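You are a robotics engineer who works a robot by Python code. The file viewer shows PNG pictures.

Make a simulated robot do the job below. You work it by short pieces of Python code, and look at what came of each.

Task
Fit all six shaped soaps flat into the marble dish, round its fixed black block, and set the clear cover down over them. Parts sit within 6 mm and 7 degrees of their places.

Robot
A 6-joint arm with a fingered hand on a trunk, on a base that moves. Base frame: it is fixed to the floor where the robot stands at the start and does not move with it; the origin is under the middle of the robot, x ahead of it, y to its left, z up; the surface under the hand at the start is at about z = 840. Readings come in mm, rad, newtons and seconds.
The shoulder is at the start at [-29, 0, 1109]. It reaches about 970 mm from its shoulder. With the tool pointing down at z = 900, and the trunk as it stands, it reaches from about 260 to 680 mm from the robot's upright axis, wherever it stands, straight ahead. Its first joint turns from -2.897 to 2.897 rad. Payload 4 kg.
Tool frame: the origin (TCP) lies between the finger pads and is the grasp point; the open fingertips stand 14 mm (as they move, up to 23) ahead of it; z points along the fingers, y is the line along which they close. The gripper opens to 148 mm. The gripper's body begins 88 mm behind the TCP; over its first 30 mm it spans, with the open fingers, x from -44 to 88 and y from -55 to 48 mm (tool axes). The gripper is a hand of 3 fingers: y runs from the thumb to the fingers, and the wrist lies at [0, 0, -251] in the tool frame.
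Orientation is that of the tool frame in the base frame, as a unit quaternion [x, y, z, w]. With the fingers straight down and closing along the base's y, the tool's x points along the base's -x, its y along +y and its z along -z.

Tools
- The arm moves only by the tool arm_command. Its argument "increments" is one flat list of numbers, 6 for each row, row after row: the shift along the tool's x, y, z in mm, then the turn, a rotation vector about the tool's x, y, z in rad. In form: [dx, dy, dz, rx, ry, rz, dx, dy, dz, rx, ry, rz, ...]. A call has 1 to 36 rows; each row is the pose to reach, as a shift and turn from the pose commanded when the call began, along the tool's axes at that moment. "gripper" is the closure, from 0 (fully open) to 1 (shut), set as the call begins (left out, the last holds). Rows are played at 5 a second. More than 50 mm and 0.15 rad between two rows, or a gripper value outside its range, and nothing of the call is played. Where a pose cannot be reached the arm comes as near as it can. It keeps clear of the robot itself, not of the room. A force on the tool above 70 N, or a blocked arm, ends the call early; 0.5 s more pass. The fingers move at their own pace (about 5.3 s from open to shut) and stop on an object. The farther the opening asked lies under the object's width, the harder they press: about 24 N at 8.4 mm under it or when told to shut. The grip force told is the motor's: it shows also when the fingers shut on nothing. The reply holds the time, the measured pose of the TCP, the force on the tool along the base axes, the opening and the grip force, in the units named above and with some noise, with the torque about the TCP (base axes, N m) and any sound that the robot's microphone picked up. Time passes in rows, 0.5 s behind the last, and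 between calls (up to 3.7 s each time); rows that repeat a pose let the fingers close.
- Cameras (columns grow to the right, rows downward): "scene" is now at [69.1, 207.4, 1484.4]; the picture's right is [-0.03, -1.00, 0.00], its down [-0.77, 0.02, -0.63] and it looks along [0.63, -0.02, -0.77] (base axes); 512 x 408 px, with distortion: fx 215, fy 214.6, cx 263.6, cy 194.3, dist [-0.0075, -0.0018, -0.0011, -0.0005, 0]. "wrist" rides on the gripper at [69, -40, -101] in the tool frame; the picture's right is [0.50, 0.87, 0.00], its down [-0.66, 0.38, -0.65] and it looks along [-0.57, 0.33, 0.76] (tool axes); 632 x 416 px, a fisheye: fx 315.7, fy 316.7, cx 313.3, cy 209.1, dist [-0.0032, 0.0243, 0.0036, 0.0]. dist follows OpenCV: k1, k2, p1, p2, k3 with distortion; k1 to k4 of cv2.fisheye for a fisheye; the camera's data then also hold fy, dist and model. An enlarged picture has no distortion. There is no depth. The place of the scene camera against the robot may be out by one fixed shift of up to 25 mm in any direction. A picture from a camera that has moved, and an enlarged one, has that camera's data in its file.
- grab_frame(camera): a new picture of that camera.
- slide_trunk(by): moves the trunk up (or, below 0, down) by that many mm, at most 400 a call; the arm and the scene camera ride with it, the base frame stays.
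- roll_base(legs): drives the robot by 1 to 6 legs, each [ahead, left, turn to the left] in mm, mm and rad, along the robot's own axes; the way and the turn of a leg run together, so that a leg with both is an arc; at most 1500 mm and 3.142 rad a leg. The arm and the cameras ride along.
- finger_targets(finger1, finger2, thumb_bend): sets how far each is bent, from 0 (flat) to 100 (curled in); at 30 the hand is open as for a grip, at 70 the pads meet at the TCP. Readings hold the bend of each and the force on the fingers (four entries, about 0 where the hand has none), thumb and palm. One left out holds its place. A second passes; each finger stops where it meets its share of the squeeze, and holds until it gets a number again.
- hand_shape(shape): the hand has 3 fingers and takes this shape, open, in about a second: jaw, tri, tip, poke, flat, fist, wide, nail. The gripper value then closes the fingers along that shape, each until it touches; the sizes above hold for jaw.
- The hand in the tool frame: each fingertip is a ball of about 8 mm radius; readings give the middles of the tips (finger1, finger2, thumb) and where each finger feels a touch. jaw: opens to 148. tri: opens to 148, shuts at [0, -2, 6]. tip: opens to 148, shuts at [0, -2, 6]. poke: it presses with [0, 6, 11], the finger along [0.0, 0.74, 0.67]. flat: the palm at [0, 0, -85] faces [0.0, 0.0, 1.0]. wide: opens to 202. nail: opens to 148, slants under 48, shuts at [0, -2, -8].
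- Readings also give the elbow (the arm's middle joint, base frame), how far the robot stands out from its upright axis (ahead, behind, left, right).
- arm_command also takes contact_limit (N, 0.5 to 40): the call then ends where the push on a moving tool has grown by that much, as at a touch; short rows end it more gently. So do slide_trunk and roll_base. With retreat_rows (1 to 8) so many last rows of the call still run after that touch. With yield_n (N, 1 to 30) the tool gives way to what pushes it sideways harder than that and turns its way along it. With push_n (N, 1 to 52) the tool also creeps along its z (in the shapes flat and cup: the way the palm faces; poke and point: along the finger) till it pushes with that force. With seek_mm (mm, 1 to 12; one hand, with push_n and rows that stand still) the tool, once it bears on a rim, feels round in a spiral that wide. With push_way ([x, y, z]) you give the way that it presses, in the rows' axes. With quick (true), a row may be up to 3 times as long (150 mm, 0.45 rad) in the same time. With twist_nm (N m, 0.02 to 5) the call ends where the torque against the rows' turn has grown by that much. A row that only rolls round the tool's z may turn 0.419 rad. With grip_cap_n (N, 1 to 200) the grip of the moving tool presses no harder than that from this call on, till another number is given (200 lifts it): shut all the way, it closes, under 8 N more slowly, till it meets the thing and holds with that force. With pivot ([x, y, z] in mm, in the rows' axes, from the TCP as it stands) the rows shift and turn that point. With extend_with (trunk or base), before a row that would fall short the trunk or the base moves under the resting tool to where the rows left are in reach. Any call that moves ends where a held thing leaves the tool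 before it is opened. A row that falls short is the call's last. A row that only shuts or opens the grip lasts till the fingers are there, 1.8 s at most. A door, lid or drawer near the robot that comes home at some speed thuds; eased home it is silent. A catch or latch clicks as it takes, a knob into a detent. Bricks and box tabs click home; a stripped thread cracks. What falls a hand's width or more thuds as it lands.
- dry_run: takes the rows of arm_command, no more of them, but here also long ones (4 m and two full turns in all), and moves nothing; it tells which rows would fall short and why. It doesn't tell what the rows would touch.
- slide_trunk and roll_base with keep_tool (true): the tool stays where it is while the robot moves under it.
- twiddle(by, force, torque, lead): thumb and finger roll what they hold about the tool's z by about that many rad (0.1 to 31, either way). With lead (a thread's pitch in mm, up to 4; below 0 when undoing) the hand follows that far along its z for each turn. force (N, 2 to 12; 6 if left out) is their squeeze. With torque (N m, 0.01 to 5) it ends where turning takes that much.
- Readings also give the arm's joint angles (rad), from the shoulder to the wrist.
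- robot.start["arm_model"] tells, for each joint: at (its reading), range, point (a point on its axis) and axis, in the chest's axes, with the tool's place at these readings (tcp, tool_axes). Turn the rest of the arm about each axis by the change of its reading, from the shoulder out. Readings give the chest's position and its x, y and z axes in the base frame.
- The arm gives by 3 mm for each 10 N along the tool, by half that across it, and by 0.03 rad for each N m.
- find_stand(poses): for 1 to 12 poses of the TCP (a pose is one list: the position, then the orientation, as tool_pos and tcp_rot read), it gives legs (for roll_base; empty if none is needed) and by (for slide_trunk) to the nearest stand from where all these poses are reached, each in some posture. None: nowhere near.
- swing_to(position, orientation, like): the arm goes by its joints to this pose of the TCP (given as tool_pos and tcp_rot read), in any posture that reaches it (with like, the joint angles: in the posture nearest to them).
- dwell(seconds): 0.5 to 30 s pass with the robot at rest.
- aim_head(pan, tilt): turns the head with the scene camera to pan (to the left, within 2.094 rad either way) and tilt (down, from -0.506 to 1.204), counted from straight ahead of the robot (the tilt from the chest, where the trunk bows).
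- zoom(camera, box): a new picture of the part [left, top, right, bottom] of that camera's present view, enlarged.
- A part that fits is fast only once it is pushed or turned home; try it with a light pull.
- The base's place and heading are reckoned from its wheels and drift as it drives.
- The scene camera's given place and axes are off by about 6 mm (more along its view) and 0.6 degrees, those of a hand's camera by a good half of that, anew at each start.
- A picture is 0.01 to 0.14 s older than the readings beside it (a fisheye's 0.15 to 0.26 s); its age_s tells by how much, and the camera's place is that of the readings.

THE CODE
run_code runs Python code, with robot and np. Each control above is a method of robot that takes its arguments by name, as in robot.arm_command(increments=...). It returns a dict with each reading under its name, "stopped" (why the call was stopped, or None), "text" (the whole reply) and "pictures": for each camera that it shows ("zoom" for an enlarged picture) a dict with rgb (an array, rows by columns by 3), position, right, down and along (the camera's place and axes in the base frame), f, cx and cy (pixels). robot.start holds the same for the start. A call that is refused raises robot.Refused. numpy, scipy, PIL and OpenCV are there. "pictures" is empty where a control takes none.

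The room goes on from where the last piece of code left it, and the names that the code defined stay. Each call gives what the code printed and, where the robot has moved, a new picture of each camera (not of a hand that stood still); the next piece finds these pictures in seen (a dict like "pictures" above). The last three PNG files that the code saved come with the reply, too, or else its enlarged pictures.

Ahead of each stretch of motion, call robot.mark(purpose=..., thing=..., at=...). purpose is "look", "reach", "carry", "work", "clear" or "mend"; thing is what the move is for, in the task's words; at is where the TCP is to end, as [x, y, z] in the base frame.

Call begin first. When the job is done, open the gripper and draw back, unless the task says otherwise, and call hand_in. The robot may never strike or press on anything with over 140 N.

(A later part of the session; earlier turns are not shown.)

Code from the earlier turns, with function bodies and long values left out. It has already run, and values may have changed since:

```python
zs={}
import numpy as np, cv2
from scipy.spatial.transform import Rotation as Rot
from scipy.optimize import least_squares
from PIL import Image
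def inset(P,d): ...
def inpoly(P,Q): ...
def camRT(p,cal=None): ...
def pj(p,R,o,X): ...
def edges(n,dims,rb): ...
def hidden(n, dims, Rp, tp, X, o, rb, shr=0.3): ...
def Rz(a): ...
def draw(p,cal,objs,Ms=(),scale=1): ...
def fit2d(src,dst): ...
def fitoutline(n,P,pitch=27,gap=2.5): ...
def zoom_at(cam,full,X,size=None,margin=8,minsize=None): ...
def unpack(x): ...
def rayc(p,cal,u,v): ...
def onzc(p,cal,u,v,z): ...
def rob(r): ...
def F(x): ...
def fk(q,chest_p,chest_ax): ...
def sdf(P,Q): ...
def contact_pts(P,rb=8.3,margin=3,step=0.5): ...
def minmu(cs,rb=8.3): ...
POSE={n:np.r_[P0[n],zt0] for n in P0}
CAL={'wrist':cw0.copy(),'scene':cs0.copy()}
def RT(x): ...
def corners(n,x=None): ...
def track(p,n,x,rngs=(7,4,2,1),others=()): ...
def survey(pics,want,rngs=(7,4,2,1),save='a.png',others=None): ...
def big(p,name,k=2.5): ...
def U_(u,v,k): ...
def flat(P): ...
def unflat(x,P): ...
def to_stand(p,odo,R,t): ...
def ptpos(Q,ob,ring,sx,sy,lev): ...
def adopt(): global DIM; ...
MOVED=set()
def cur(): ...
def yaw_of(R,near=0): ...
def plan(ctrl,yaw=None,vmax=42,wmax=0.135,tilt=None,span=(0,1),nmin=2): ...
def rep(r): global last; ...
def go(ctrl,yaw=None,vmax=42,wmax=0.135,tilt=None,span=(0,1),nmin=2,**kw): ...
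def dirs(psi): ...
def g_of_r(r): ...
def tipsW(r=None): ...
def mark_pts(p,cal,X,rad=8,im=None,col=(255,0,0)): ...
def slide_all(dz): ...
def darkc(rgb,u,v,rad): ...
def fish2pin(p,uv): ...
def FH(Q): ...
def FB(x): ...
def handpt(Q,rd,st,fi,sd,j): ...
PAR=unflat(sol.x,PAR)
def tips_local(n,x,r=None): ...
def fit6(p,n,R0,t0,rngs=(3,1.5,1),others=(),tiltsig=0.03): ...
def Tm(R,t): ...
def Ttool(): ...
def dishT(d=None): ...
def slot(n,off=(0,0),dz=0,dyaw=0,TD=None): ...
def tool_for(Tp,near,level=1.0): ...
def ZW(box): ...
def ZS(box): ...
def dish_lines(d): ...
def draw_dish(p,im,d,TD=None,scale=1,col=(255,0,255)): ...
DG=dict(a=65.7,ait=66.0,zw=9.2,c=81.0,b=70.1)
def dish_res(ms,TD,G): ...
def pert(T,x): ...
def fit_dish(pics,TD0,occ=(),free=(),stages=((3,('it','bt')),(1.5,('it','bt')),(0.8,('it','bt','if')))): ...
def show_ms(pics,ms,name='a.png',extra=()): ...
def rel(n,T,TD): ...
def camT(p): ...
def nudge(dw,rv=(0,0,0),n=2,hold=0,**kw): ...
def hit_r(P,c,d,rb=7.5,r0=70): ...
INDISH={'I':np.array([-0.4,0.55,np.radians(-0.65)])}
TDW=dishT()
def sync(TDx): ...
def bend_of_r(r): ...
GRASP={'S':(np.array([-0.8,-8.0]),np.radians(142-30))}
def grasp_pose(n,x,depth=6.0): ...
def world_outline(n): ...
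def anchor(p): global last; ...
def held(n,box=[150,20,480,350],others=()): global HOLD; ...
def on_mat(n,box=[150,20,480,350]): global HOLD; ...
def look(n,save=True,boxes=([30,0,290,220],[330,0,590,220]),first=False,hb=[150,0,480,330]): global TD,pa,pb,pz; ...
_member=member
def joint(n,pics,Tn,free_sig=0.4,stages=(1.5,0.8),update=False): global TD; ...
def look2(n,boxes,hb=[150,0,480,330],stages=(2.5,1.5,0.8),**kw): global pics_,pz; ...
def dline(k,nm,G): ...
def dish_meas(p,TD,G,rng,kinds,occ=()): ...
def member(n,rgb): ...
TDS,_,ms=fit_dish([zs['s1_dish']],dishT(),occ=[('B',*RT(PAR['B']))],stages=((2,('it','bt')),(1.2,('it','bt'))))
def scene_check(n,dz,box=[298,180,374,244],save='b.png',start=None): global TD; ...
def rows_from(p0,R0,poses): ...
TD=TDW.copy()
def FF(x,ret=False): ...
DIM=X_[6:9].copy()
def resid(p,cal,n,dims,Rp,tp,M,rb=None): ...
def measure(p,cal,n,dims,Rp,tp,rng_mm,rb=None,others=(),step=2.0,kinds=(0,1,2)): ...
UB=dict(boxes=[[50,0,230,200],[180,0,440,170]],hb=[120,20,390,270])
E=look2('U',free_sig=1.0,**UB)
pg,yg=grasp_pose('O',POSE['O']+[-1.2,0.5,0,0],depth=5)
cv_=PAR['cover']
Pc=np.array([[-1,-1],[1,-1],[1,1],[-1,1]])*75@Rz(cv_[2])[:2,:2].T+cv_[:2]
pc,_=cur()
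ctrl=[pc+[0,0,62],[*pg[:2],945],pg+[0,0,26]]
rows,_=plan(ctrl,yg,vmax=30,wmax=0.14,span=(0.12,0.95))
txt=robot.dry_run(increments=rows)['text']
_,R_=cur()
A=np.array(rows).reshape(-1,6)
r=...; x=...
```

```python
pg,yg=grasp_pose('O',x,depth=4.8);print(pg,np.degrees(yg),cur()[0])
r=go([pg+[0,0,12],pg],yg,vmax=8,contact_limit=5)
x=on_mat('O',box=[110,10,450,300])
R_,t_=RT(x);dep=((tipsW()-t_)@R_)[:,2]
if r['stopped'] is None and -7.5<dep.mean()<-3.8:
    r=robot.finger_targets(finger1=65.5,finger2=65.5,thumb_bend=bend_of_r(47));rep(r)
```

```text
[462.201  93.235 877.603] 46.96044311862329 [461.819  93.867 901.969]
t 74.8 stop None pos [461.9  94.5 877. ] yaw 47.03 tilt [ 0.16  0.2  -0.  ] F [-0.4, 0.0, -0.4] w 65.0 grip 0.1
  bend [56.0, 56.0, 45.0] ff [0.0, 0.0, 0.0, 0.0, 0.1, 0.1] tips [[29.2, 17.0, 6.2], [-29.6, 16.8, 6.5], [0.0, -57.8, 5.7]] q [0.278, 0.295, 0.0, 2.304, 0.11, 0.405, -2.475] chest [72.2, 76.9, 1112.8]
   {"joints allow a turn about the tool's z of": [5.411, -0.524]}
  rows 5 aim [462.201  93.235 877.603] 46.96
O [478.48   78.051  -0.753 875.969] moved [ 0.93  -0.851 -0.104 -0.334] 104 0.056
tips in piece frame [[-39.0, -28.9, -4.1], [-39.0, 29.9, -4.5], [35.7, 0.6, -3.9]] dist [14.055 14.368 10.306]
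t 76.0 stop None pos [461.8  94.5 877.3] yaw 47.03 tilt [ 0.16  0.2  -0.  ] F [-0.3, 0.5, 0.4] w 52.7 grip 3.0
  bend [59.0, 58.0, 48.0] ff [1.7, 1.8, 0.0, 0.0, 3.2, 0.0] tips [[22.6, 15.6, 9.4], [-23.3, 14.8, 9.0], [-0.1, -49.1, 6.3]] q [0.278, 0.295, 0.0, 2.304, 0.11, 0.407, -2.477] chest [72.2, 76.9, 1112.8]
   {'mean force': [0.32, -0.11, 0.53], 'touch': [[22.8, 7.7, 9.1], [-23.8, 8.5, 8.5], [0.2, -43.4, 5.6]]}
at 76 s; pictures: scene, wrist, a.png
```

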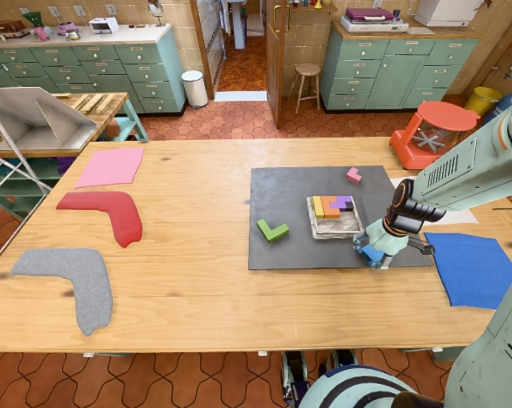

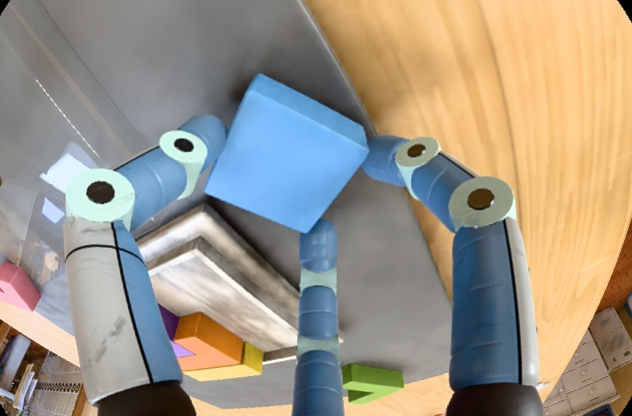

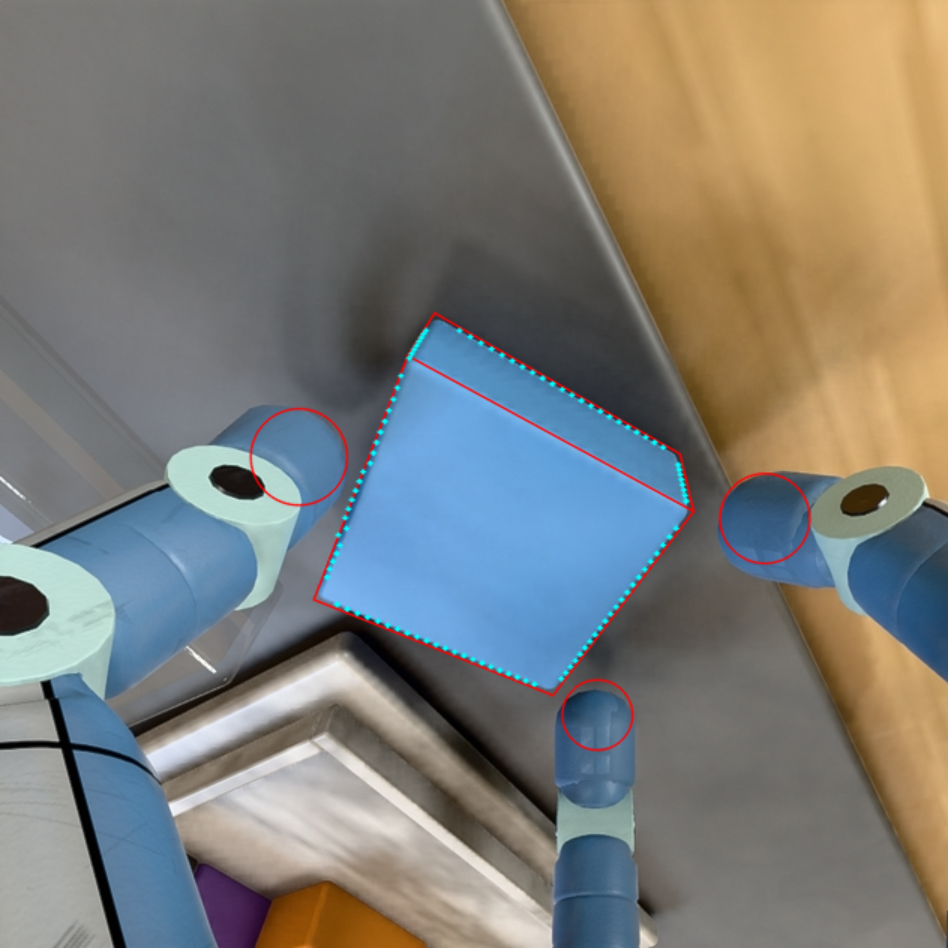

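```python
r=robot.dwell(seconds=0.6);rep(r)
pz,Rp,tp,M=held('O',box=[150,30,430,290]);print((tipsW()-tp)@Rp)
Image.fromarray(draw(pz,CAL['wrist'],[('O',DIM,Rp,tp)],[M],scale=2)).save('a.png')
```

```text
t 76.6 stop None pos [461.9  94.5 877.1] yaw 47.03 tilt [ 0.16  0.2  -0.  ] F [-0.6, 0.1, 0.0] w 53.2 grip 2.9
  bend [59.0, 58.0, 46.0] ff [1.4, 1.7, 0.0, 0.1, 2.9, 0.1] tips [[22.5, 14.6, 8.8], [-23.7, 13.7, 8.7], [-0.7, -50.3, 5.3]] q [0.278, 0.295, 0.0, 2.304, 0.11, 0.407, -2.477] chest [72.2, 76.9, 1112.8]
   {'mean force': [-0.17, 0.05, 0.35], 'touch': [[22.9, 7.9, 7.8], [-24.2, 8.1, 8.2], [0.5, -43.0, 4.4]]}
O 6dof: t [478.306  77.972 883.933] yaw -42.43 up [8.47 9.74] n 83 res 0.063
[[-36.912 -17.843 -18.842]
 [-35.624  27.145  -8.369]
 [ 28.21    3.582 -10.932]]
at 77 s; pictures: scene, wrist, a.png
```

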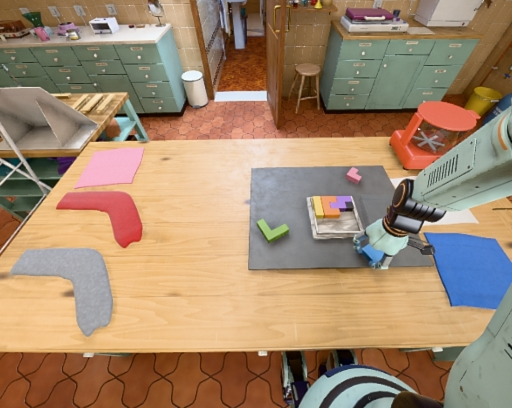

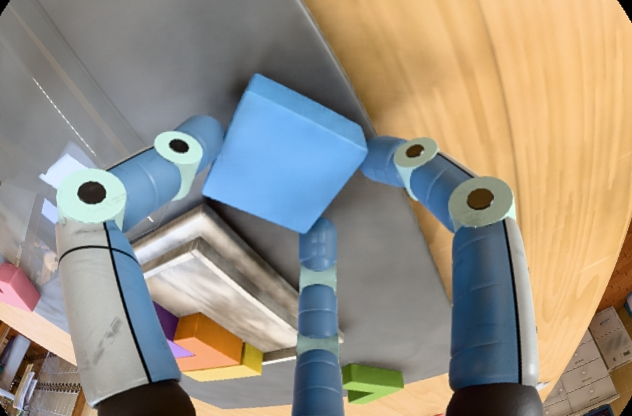

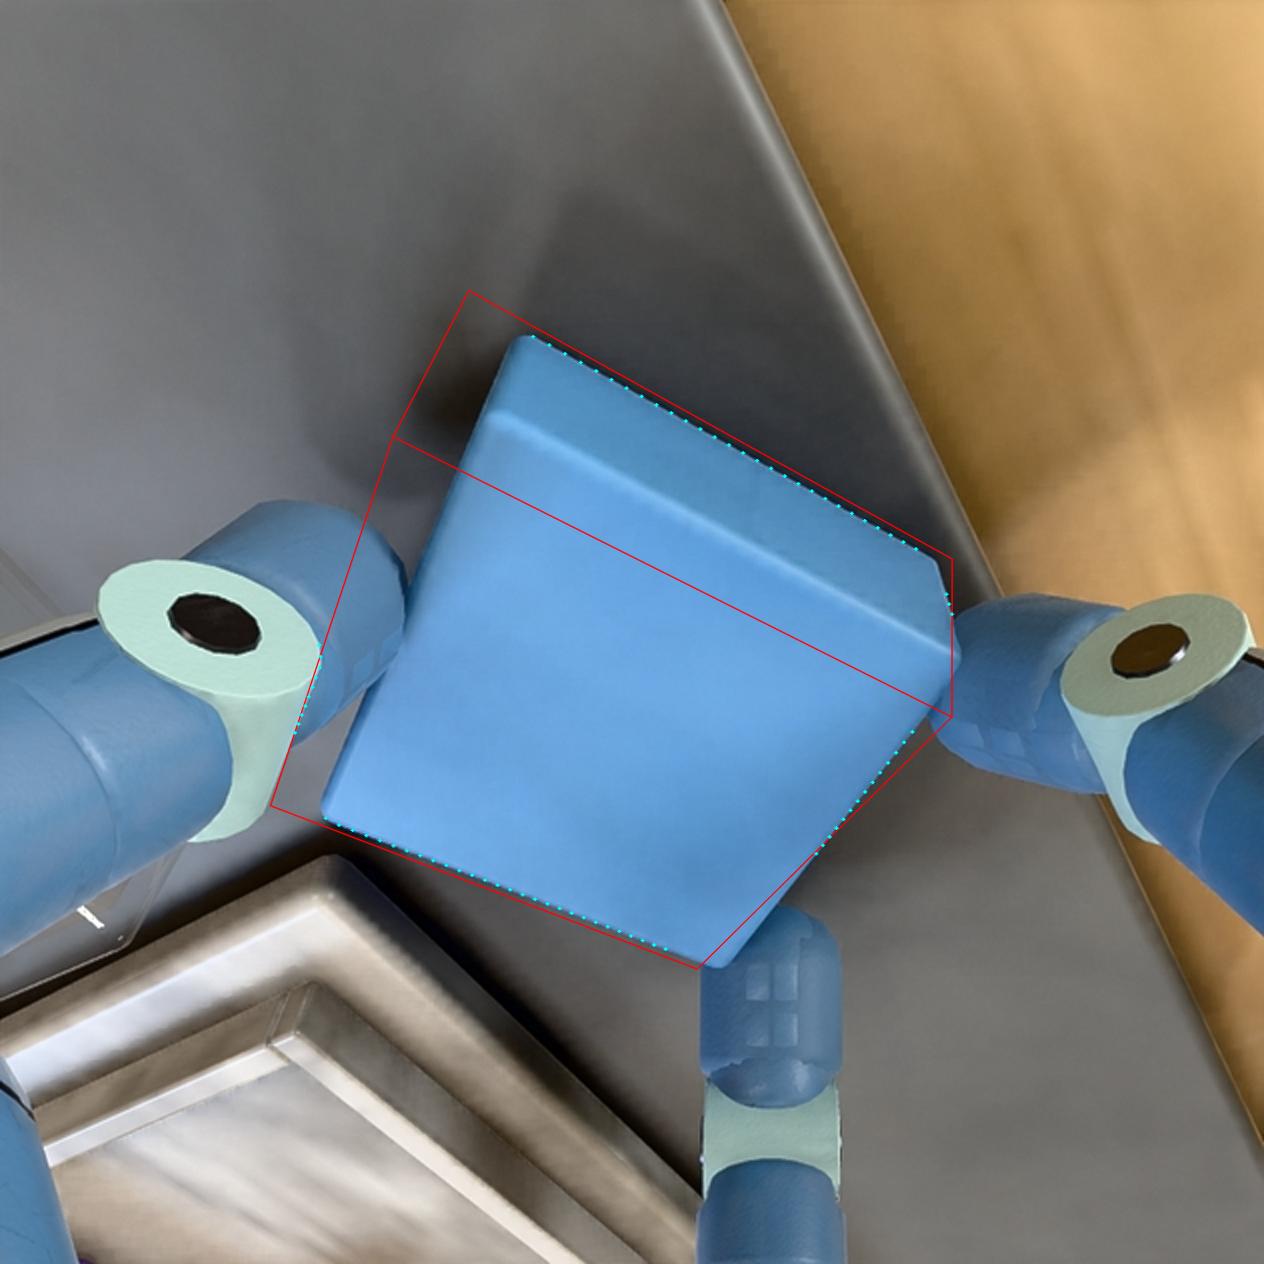

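```python
r=robot.finger_targets(finger1=66,finger2=66,thumb_bend=50.5);rep(r)
x2=x.copy();x2[:2]+=Rz(x[2])[:2,:2]@[-2,0];HOLD=np.linalg.inv(Ttool())@Tm(*RT(x2))
pz,Rp,tp,M=held('O',box=[150,30,430,290]);print((tipsW()-tp)@Rp)
Image.fromarray(draw(pz,CAL['wrist'],[('O',DIM,Rp,tp)],[M],scale=2)).save('a.png')
```

```text
t 77.4 stop None pos [462.   94.4 877.1] yaw 47.03 tilt [ 0.16  0.2  -0.  ] F [-0.1, -0.6, -0.8] w 51.9 grip 4.6
  bend [60.0, 60.0, 48.0] ff [2.1, 2.1, 0.0, 0.0, 4.3, 0.1] tips [[20.8, 14.4, 7.9], [-21.5, 13.8, 8.6], [0.3, -49.3, 5.8]] q [0.278, 0.295, 0.0, 2.304, 0.11, 0.405, -2.475] chest [72.2, 76.8, 1112.8]
   {'mean force': [0.0, 0.01, 0.31], 'touch': [[21.5, 8.0, 8.3], [-22.4, 7.2, 8.4], [0.1, -42.9, 6.5]]}
O 6dof: t [478.36   78.325 882.729] yaw -42.29 up [8.99 7.9 ] n 88 res 0.083
[[-35.931 -16.966 -17.146]
 [-34.864  24.548  -9.046]
 [ 27.927   1.709  -9.68 ]]
at 77 s; pictures: scene, wrist, a.png
```

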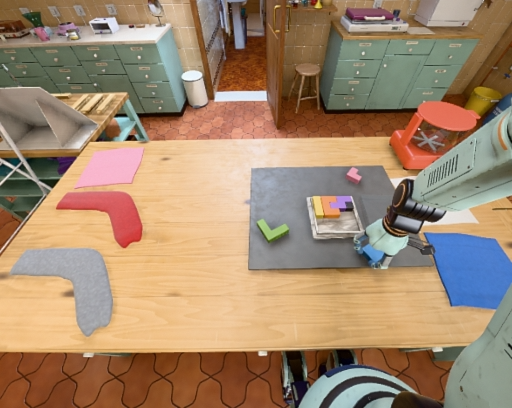

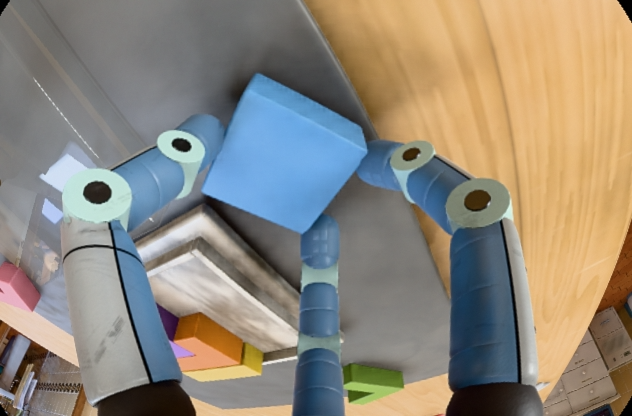

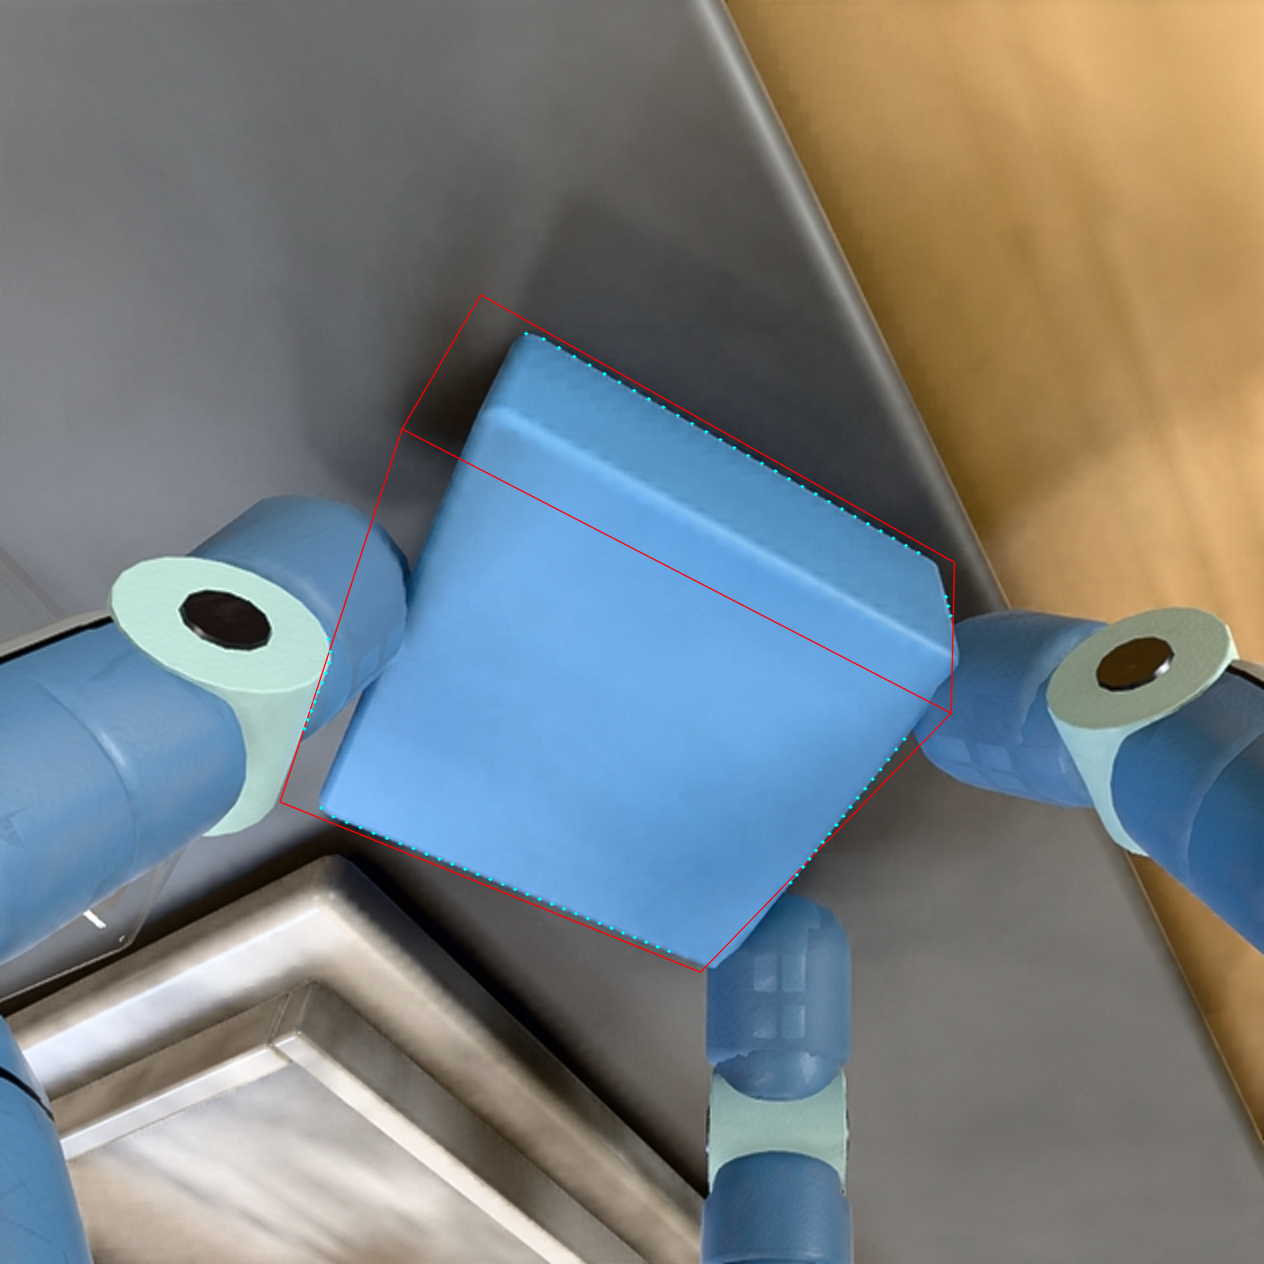

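```python
def member(n,rgb):
    if n=='B': return np.zeros(rgb.shape[:-1],bool)
    m=_member(n,rgb)
    if n=='O':
        V=rgb.max(-1);m=m&(V>max(138,0.8*np.percentile(V[:max(4,len(V)//4)],50)))
    return m
HOLD=np.linalg.inv(Ttool())@Tm(*RT(x2))
pz,Rp,tp,M=held('O',box=[150,30,430,290]);T=(tipsW()-tp)@Rp;print(T)
Image.fromarray(draw(pz,CAL['wrist'],[('O',DIM,Rp,tp)],[M],scale=1)).save('c.png')
if np.abs(Rp[:2,2]).max()<0.05 and abs(tp[2]-x2[3])<2:
    pt,yt,tl=tool_for(slot('O',off=(0,-0.3),dz=27,TD=TDW),0.3,level=0);print(pt,np.degrees(yt))
    pc,_=cur()
    robot.mark(purpose='carry',thing='blue square soap',at=(pt-[0,0,25]).tolist())
    r=go([pc+[0,0,52],[*pt[:2],932],pt],yt,vmax=22,wmax=0.13,span=(0.12,0.92))
    TD=TDW.copy()
```

```text
O 6dof: t [475.224  81.268 876.154] yaw -43.46 up [-1.54 -0.44] n 125 res 0.060
[[-31.596 -20.994  -4.863]
 [-31.419  21.28   -6.606]
 [ 31.929   0.143  -4.37 ]]
[523.15  246.537 917.372] 17.245117083735405
t 80.2 stop None pos [522.5 248.  917.9] yaw 17.36 tilt [ 0.11  0.02 -0.  ] F [-0.4, 0.1, 0.9] w 51.9 grip 4.5
  bend [60.0, 59.0, 48.0] ff [2.3, 2.0, 0.0, 0.0, 4.4, 0.0] tips [[20.8, 14.4, 7.9], [-21.5, 13.8, 8.6], [0.3, -49.3, 5.8]] q [-0.073, 0.351, 0.0, 1.993, -0.016, 0.651, -1.494] chest [72.2, 76.8, 1112.8]
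   {'touch': [[21.2, 8.3, 7.8], [-22.2, 7.1, 8.2], [-0.1, -43.3, 5.1]], "joints allow a turn about the tool's z of": [4.363, -1.396]}
  rows 12 aim [523.15  246.537 917.372] 17.25
at 80 s; pictures: scene, wrist, c.png
```

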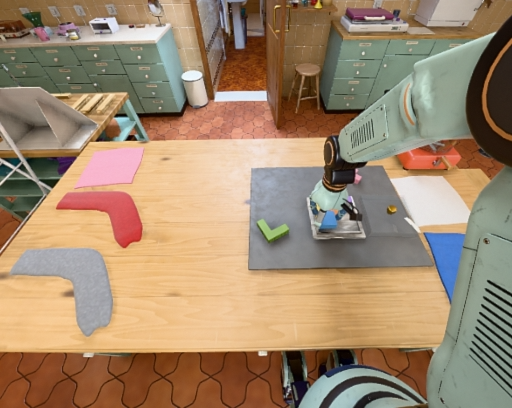

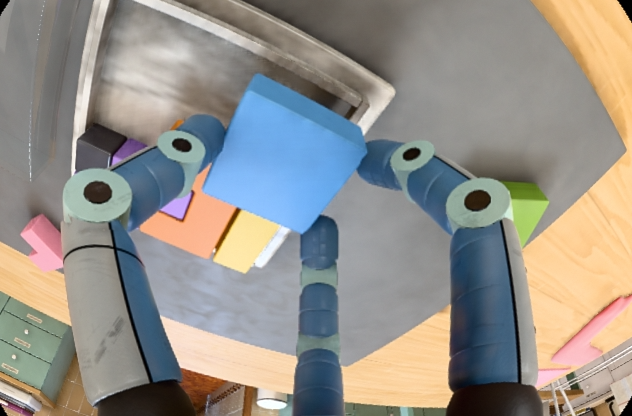

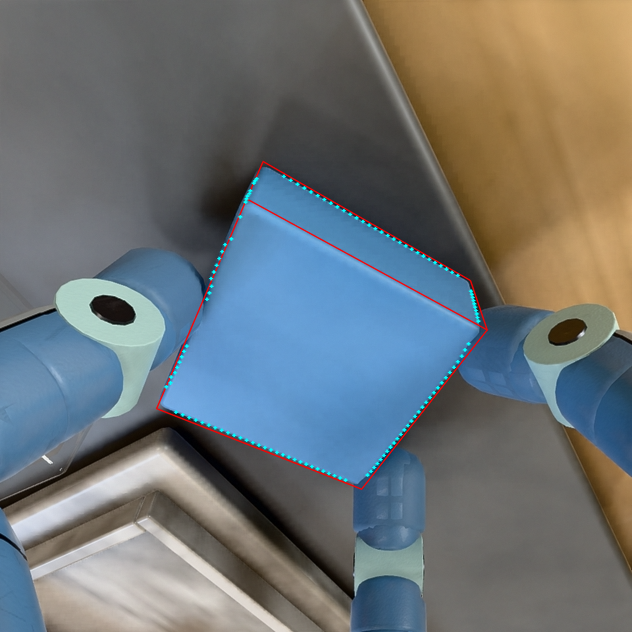

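```python
H0=HOLD.copy()
OB=dict(boxes=[[60,0,260,200],[130,170,310,290]],hb=[150,0,430,280])
E=look2('O',**OB);scene_check('O',E[2,3])
Dh=np.linalg.inv(H0)@HOLD;print('in-hand change',Dh[:3,3],np.degrees(Rot.from_matrix(Dh[:3,:3]).as_rotvec()))
T=Ttool()@HOLD;R2,t2,_=fit6(pz,'O',Rz(np.arctan2(T[1,0],T[0,0])),T[:3,3],rngs=(1,),tiltsig=0.0005);rel('O',Tm(R2,t2),TD)
M=measure(pz,CAL['wrist'],'O',DIM,R2,t2,1,step=1.5);rr=resid(pz,CAL['wrist'],'O',DIM,R2,t2,M)
print({int(k):(int((M[:,0]==k).sum()),round(float(np.median(rr[M[:,0]==k])),2)) for k in np.unique(M[:,0])})
```

```text
O 6dof: t [529.089 231.582 916.302] yaw -72.02 up [ 0.84 -0.83] n 117 res 0.112
joint d [ 1.35  0.08 -0.54] [-0.03  0.12  0.02] dish n 83 0.06 [('I', 13, 0.04), ('S', 10, 0.1), ('U', 20, 0.04), ('S', 4, 0.2), ('I', 13, 0.03), ('S', 10, 0.08), ('U', 20, 0.04)]
  placed {'I': [-0.59, 0.44, -0.82], 'S': [1.33, -0.28, -0.02], 'U': [-0.17, 0.34, -0.57]}
O vs slot: bottom [-2.39 -0.97 28.36] top [-1.98 -0.8  28.35] rot deg [-0.43  1.04  1.27]
tips in dish [[-72.9, -60.9, 44.4], [-72.8, -18.6, 43.8], [-9.5, -39.7, 46.5]]
scene: O [-3.13 -2.43  0.51] 62
in-hand change [0.665 0.434 0.4  ] [-1.992  1.997  1.203]
O 6dof: t [528.906 231.835 916.138] yaw -73.14 up [-0.01  0.01] n 107 res 0.050
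O vs slot: bottom [-2.27 -0.85 28.19] top [-2.28 -0.9  28.19] rot deg [ 0.13 -0.02  0.14]
{1: (17, -0.23), 2: (29, 0.07), 3: (29, -0.05), 4: (21, 0.06), 8: (5, -0.0), 9: (9, -0.01)}
at 80 s; pictures: a.png, b.png
```

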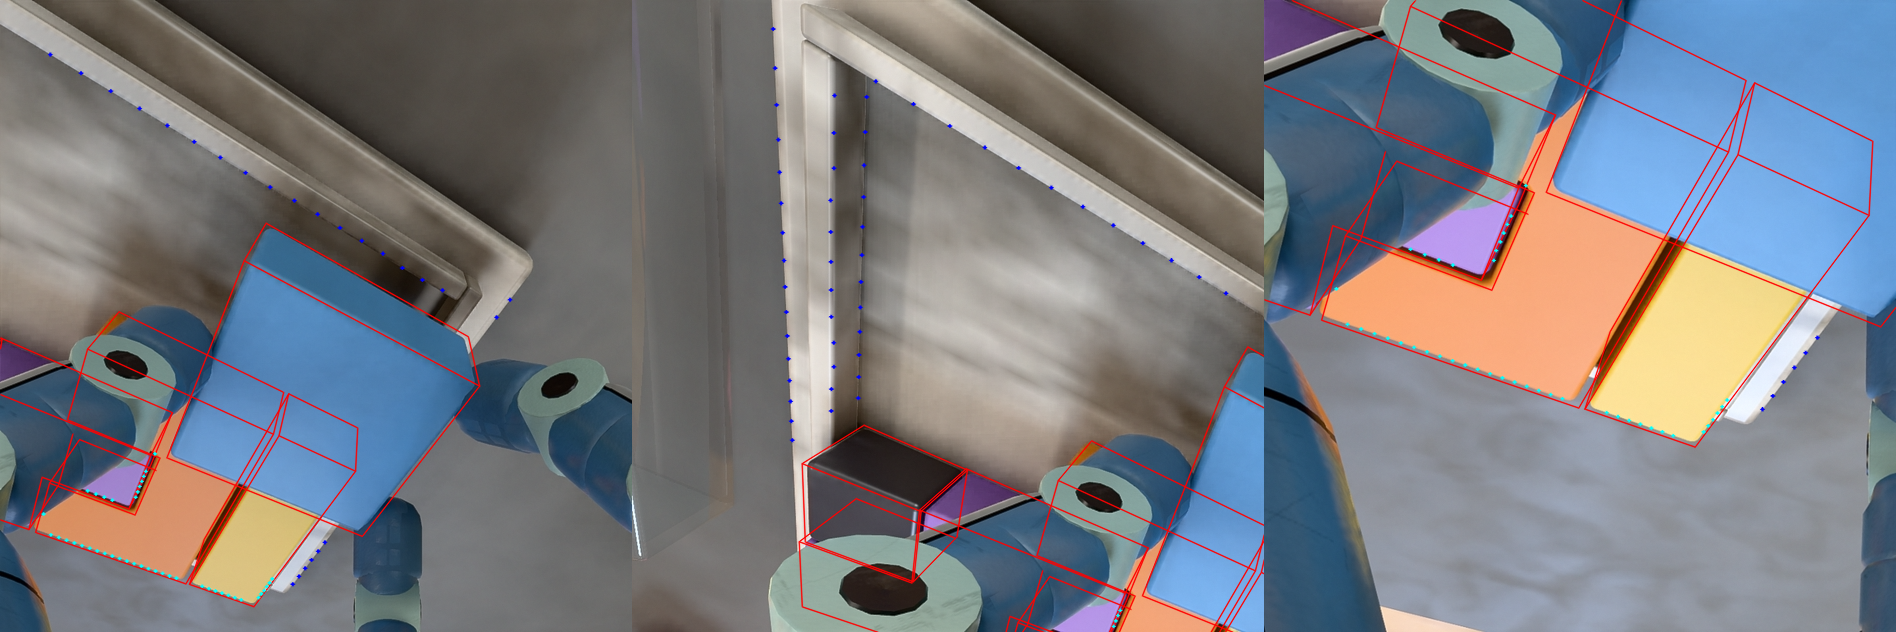

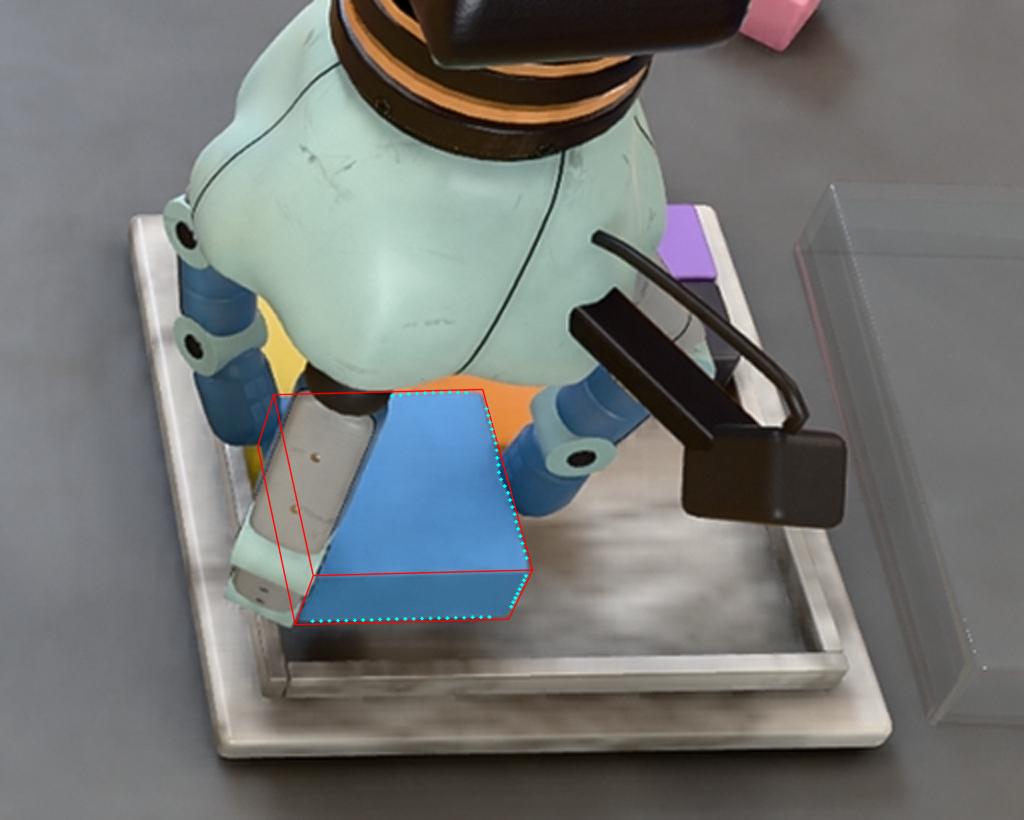

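```python
TDS0=TDS.copy()
def scene_check(n,dz,box=[298,180,374,244],save='b.png',start=None,tilt=None):
    global TD,TDS,ps_last
    keep=TD;p=ZS(box);ps_last=p
    TDS=TDS0.copy()
    mk=lambda:[(m,A[:3,:3],A[:3,3]) for m,v in {**INDISH,'B':np.zeros(3)}.items() if m!=n for A in [slot(m,off=v[:2],dyaw=v[2],TD=TDS)]]
    A=slot(n,dz=dz,TD=TDS);d=np.zeros(2)
    for rng in (2,1.0):
        ms=dish_meas(p,TDS,DG,rng,('it','bt'),mk()+[(n,A[:3,:3],A[:3,3])])
        d=least_squares(lambda d:np.r_[rob(dish_res(ms,pert(TDS0,np.r_[d,0,0,0,0]),DG)/.15),d*.1],d).x;TDS=pert(TDS0,np.r_[d,0,0,0,0])
    oc=mk();TD=TDS
    try:
        x=np.zeros(3) if start is None else np.array(start,float);Tn=lambda x:slot(n,off=x[:2],dyaw=x[2],dz=dz,TD=TDS)
        for rng in (3,1.5):
            M=measure(p,CAL['scene'],n,DIM,Tn(x)[:3,:3],Tn(x)[:3,3],rng,others=[(a,DIM,b,c) for a,b,c in oc])
            x=least_squares(lambda x:np.r_[rob(resid(p,CAL['scene'],n,DIM,Tn(x)[:3,:3],Tn(x)[:3,3],M)/.2),x*.1],x).x
        print('scene:',n,(x*[1,1,57.3]).round(2),len(M),'dish shift',d.round(2),len(ms),p['position'])
        if save:
            im=draw(p,CAL['scene'],[(n,DIM,Tn(x)[:3,:3],Tn(x)[:3,3])],[M],scale=2)
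            for m in ms: cv2.circle(im,tuple(np.round((m[4]*2+.5)*16).astype(int).tolist()),24,(0,0,255),-1,cv2.LINE_AA,4)
            Image.fromarray(im).save(save)
    finally: TD=keep
    return x
print(zs['s1_dish']['position']);scene_check('O',28.2)
```

```text
[ 134.5  313.  1484.3]
scene: O [-2.74 -2.03  0.52] 62 dish shift [-0.4   0.23] 46 [ 134.1  312.8 1484.4]
at 80 s; pictures: b.png
```

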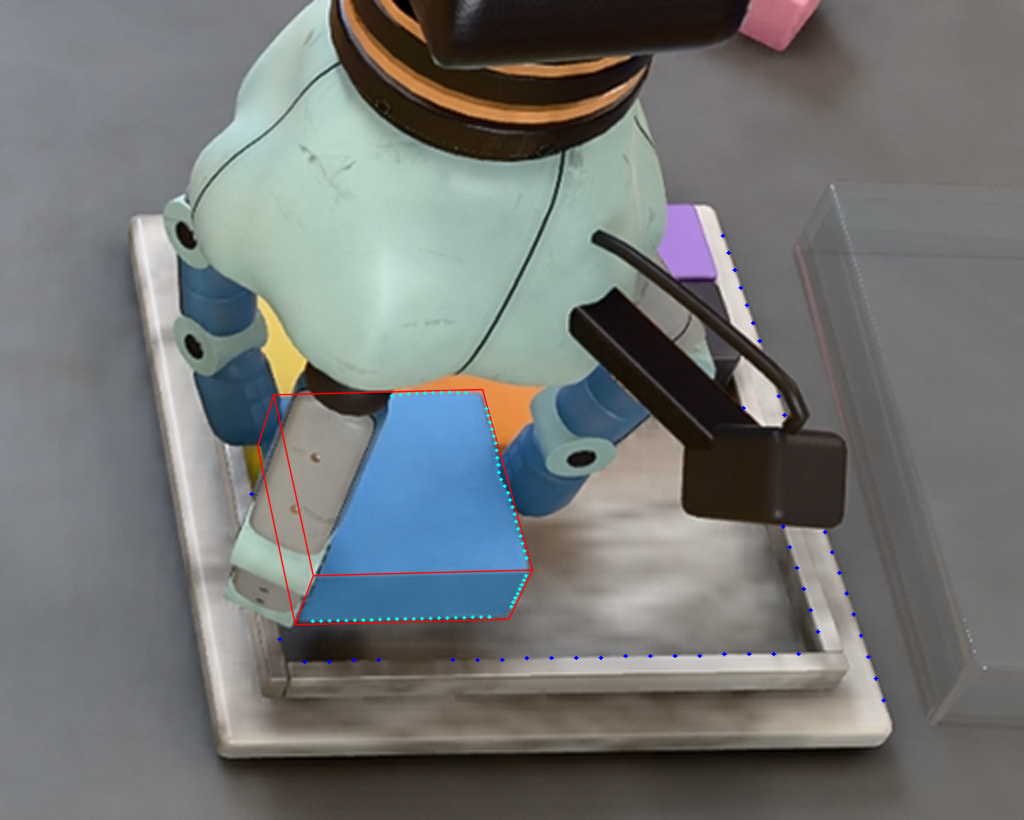

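```python
HOLD=np.linalg.inv(Ttool())@Tm(R2,t2);HO=HOLD.copy()
def path_rel(pts,rv=(0,0,0),**kw):
    _,R=cur();w_=R.inv().apply(rv)
    rows=[float(v) for k,p in enumerate(pts) for v in np.r_[R.inv().apply(p),w_*min(1,(k+1)/2)]]
    r=robot.arm_command(increments=rows,**kw);rep(r);return r
RD=Rz(np.arctan2(TD[1,0],TD[0,0]))
r=path_rel([RD@v for v in [[1.4,.5,-.8],[2.6,.9,-2],[2.6,.9,-3.5],[2.6,.9,-6],[2.6,.9,-9],[2.6,.9,-12],[2.6,.9,-14.5]]],contact_limit=2.5)
_fit6=fit6
def fit6(p,n,R0,t0,rngs=(3,1.5,1),others=(),tiltsig=0.03):
    if n=='O': rngs=(1.2,0.8);tiltsig=0.002
    return _fit6(p,n,R0,t0,rngs,others,tiltsig)
E=look2('O',**OB);scene_check('O',E[2,3])
```

```text
t 81.9 stop None pos [524.3 244.7 902.8] yaw 17.36 tilt [ 0.11  0.02 -0.  ] F [0.9, 0.3, -0.5] w 51.9 grip 4.7
  bend [60.0, 59.0, 48.0] ff [2.3, 1.9, 0.0, 0.1, 4.3, 0.1] tips [[20.8, 14.4, 7.9], [-21.5, 13.8, 8.6], [0.3, -49.3, 5.8]] q [-0.065, 0.38, 0.0, 1.997, -0.012, 0.618, -1.504] chest [72.3, 76.8, 1112.8]
   {'touch': [[21.2, 8.4, 8.5], [-21.8, 6.4, 7.4], [0.4, -43.6, 6.9]], "joints allow a turn about the tool's z of": [4.363, -1.396]}
O 6dof: t [530.965 227.726 901.594] yaw -73.13 up [-0.09  0.17] n 102 res 0.040
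joint d [ 0.27 -1.97 -0.5 ] [-0.04  0.13  0.05] dish n 86 0.11 [('I', 6, 0.06), ('S', 13, 0.04), ('U', 33, 0.05), ('U', 4, 0.02), ('I', 9, 0.02), ('S', 13, 0.03), ('U', 33, 0.02)]
  placed {'I': [-0.89, 0.43, -0.71], 'S': [0.95, -0.29, -0.11], 'U': [0.86, 0.29, -0.88]}
O vs slot: bottom [ 0.33  0.32 14.14] top [ 0.26  0.25 14.14] rot deg [ 0.17 -0.18  0.11]
tips in dish [[-70.4, -59.7, 30.4], [-70.2, -17.4, 29.8], [-6.9, -38.7, 32.5]]
scene: O [ 0.91 -1.2   0.62] 40 dish shift [-0.35  0.22] 52 [ 134.2  312.8 1484.4]
at 82 s; pictures: scene, wrist, a.png, b.png
```

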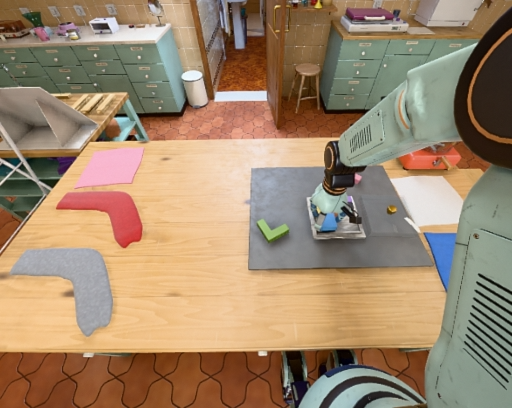

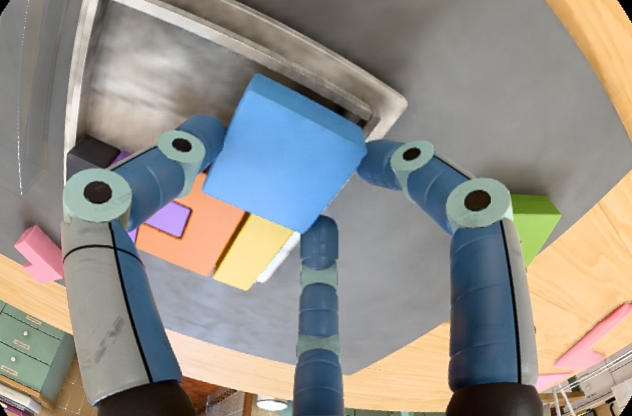

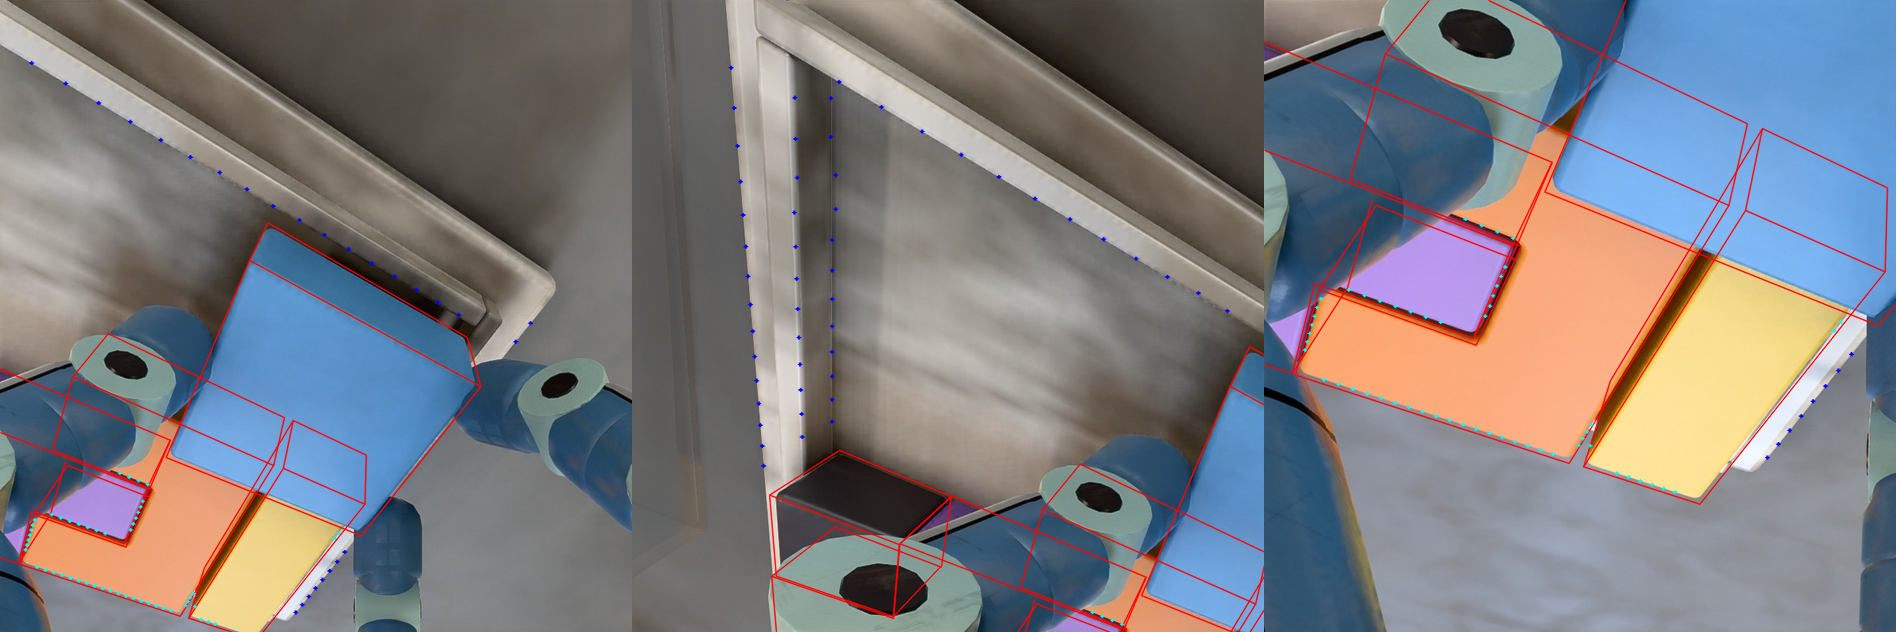

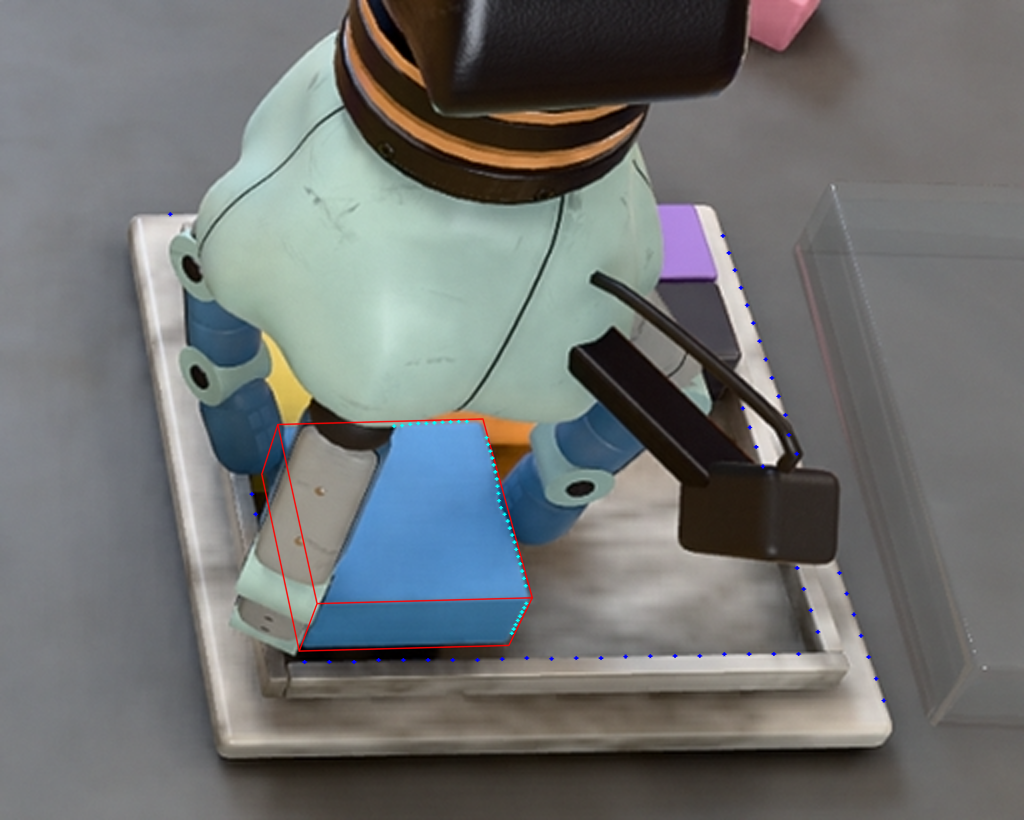

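```python
r=path_rel([RD@v for v in [[-.5,0,-2],[-.7,0,-4],[-.7,0,-6],[-.7,-.2,-8],[-.8,-.5,-10],[-.9,-.7,-11.3],[-.9,-.8,-12.2]]],contact_limit=3)
E=look2('O',**OB);scene_check('O',E[2,3])
```

```text
t 83.5 stop None pos [524.4 245.  892.3] yaw 17.36 tilt [ 0.11  0.02 -0.  ] F [-0.1, 0.2, 0.6] w 51.4 grip 4.6
  bend [60.0, 59.0, 48.0] ff [2.8, 2.3, 0.1, 0.0, 4.4, 0.0] tips [[20.8, 14.4, 7.9], [-21.5, 13.8, 8.6], [0.3, -49.3, 5.8]] q [-0.068, 0.401, 0.0, 2.002, -0.014, 0.59, -1.501] chest [72.2, 76.8, 1112.8]
   {'touch': [[22.0, 7.9, 9.5], [-22.7, 7.8, 9.0], [0.2, -43.3, 5.3]], "joints allow a turn about the tool's z of": [4.363, -1.396]}
O 6dof: t [529.743 229.548 888.792] yaw -72.59 up [ 0.06 -0.01] n 87 res 0.084
joint d [-0.78  1.24  0.4 ] [ 0.09  0.28 -0.06] dish n 76 0.05 [('I', 7, 0.07), ('S', 9, 0.07), ('U', 13, 0.05), ('I', 8, 0.04), ('S', 9, 0.01), ('U', 26, 0.02)]
  placed {'I': [-0.64, 0.55, -0.51], 'S': [0.3, -0.46, 0.07], 'U': [0.71, 0.01, -0.83]}
O vs slot: bottom [-0.4   0.03  0.76] top [-0.45 -0.05  0.76] rot deg [ 0.19 -0.14  0.7 ]
tips in dish [[-70.7, -60.9, 17.8], [-70.6, -18.6, 17.2], [-7.2, -39.7, 20.0]]
scene: O [ 0.11 -0.82  0.37] 32 dish shift [-0.31  0.23] 47 [ 134.1  312.8 1484.4]
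at 84 s; pictures: scene, wrist, a.png, b.png
```

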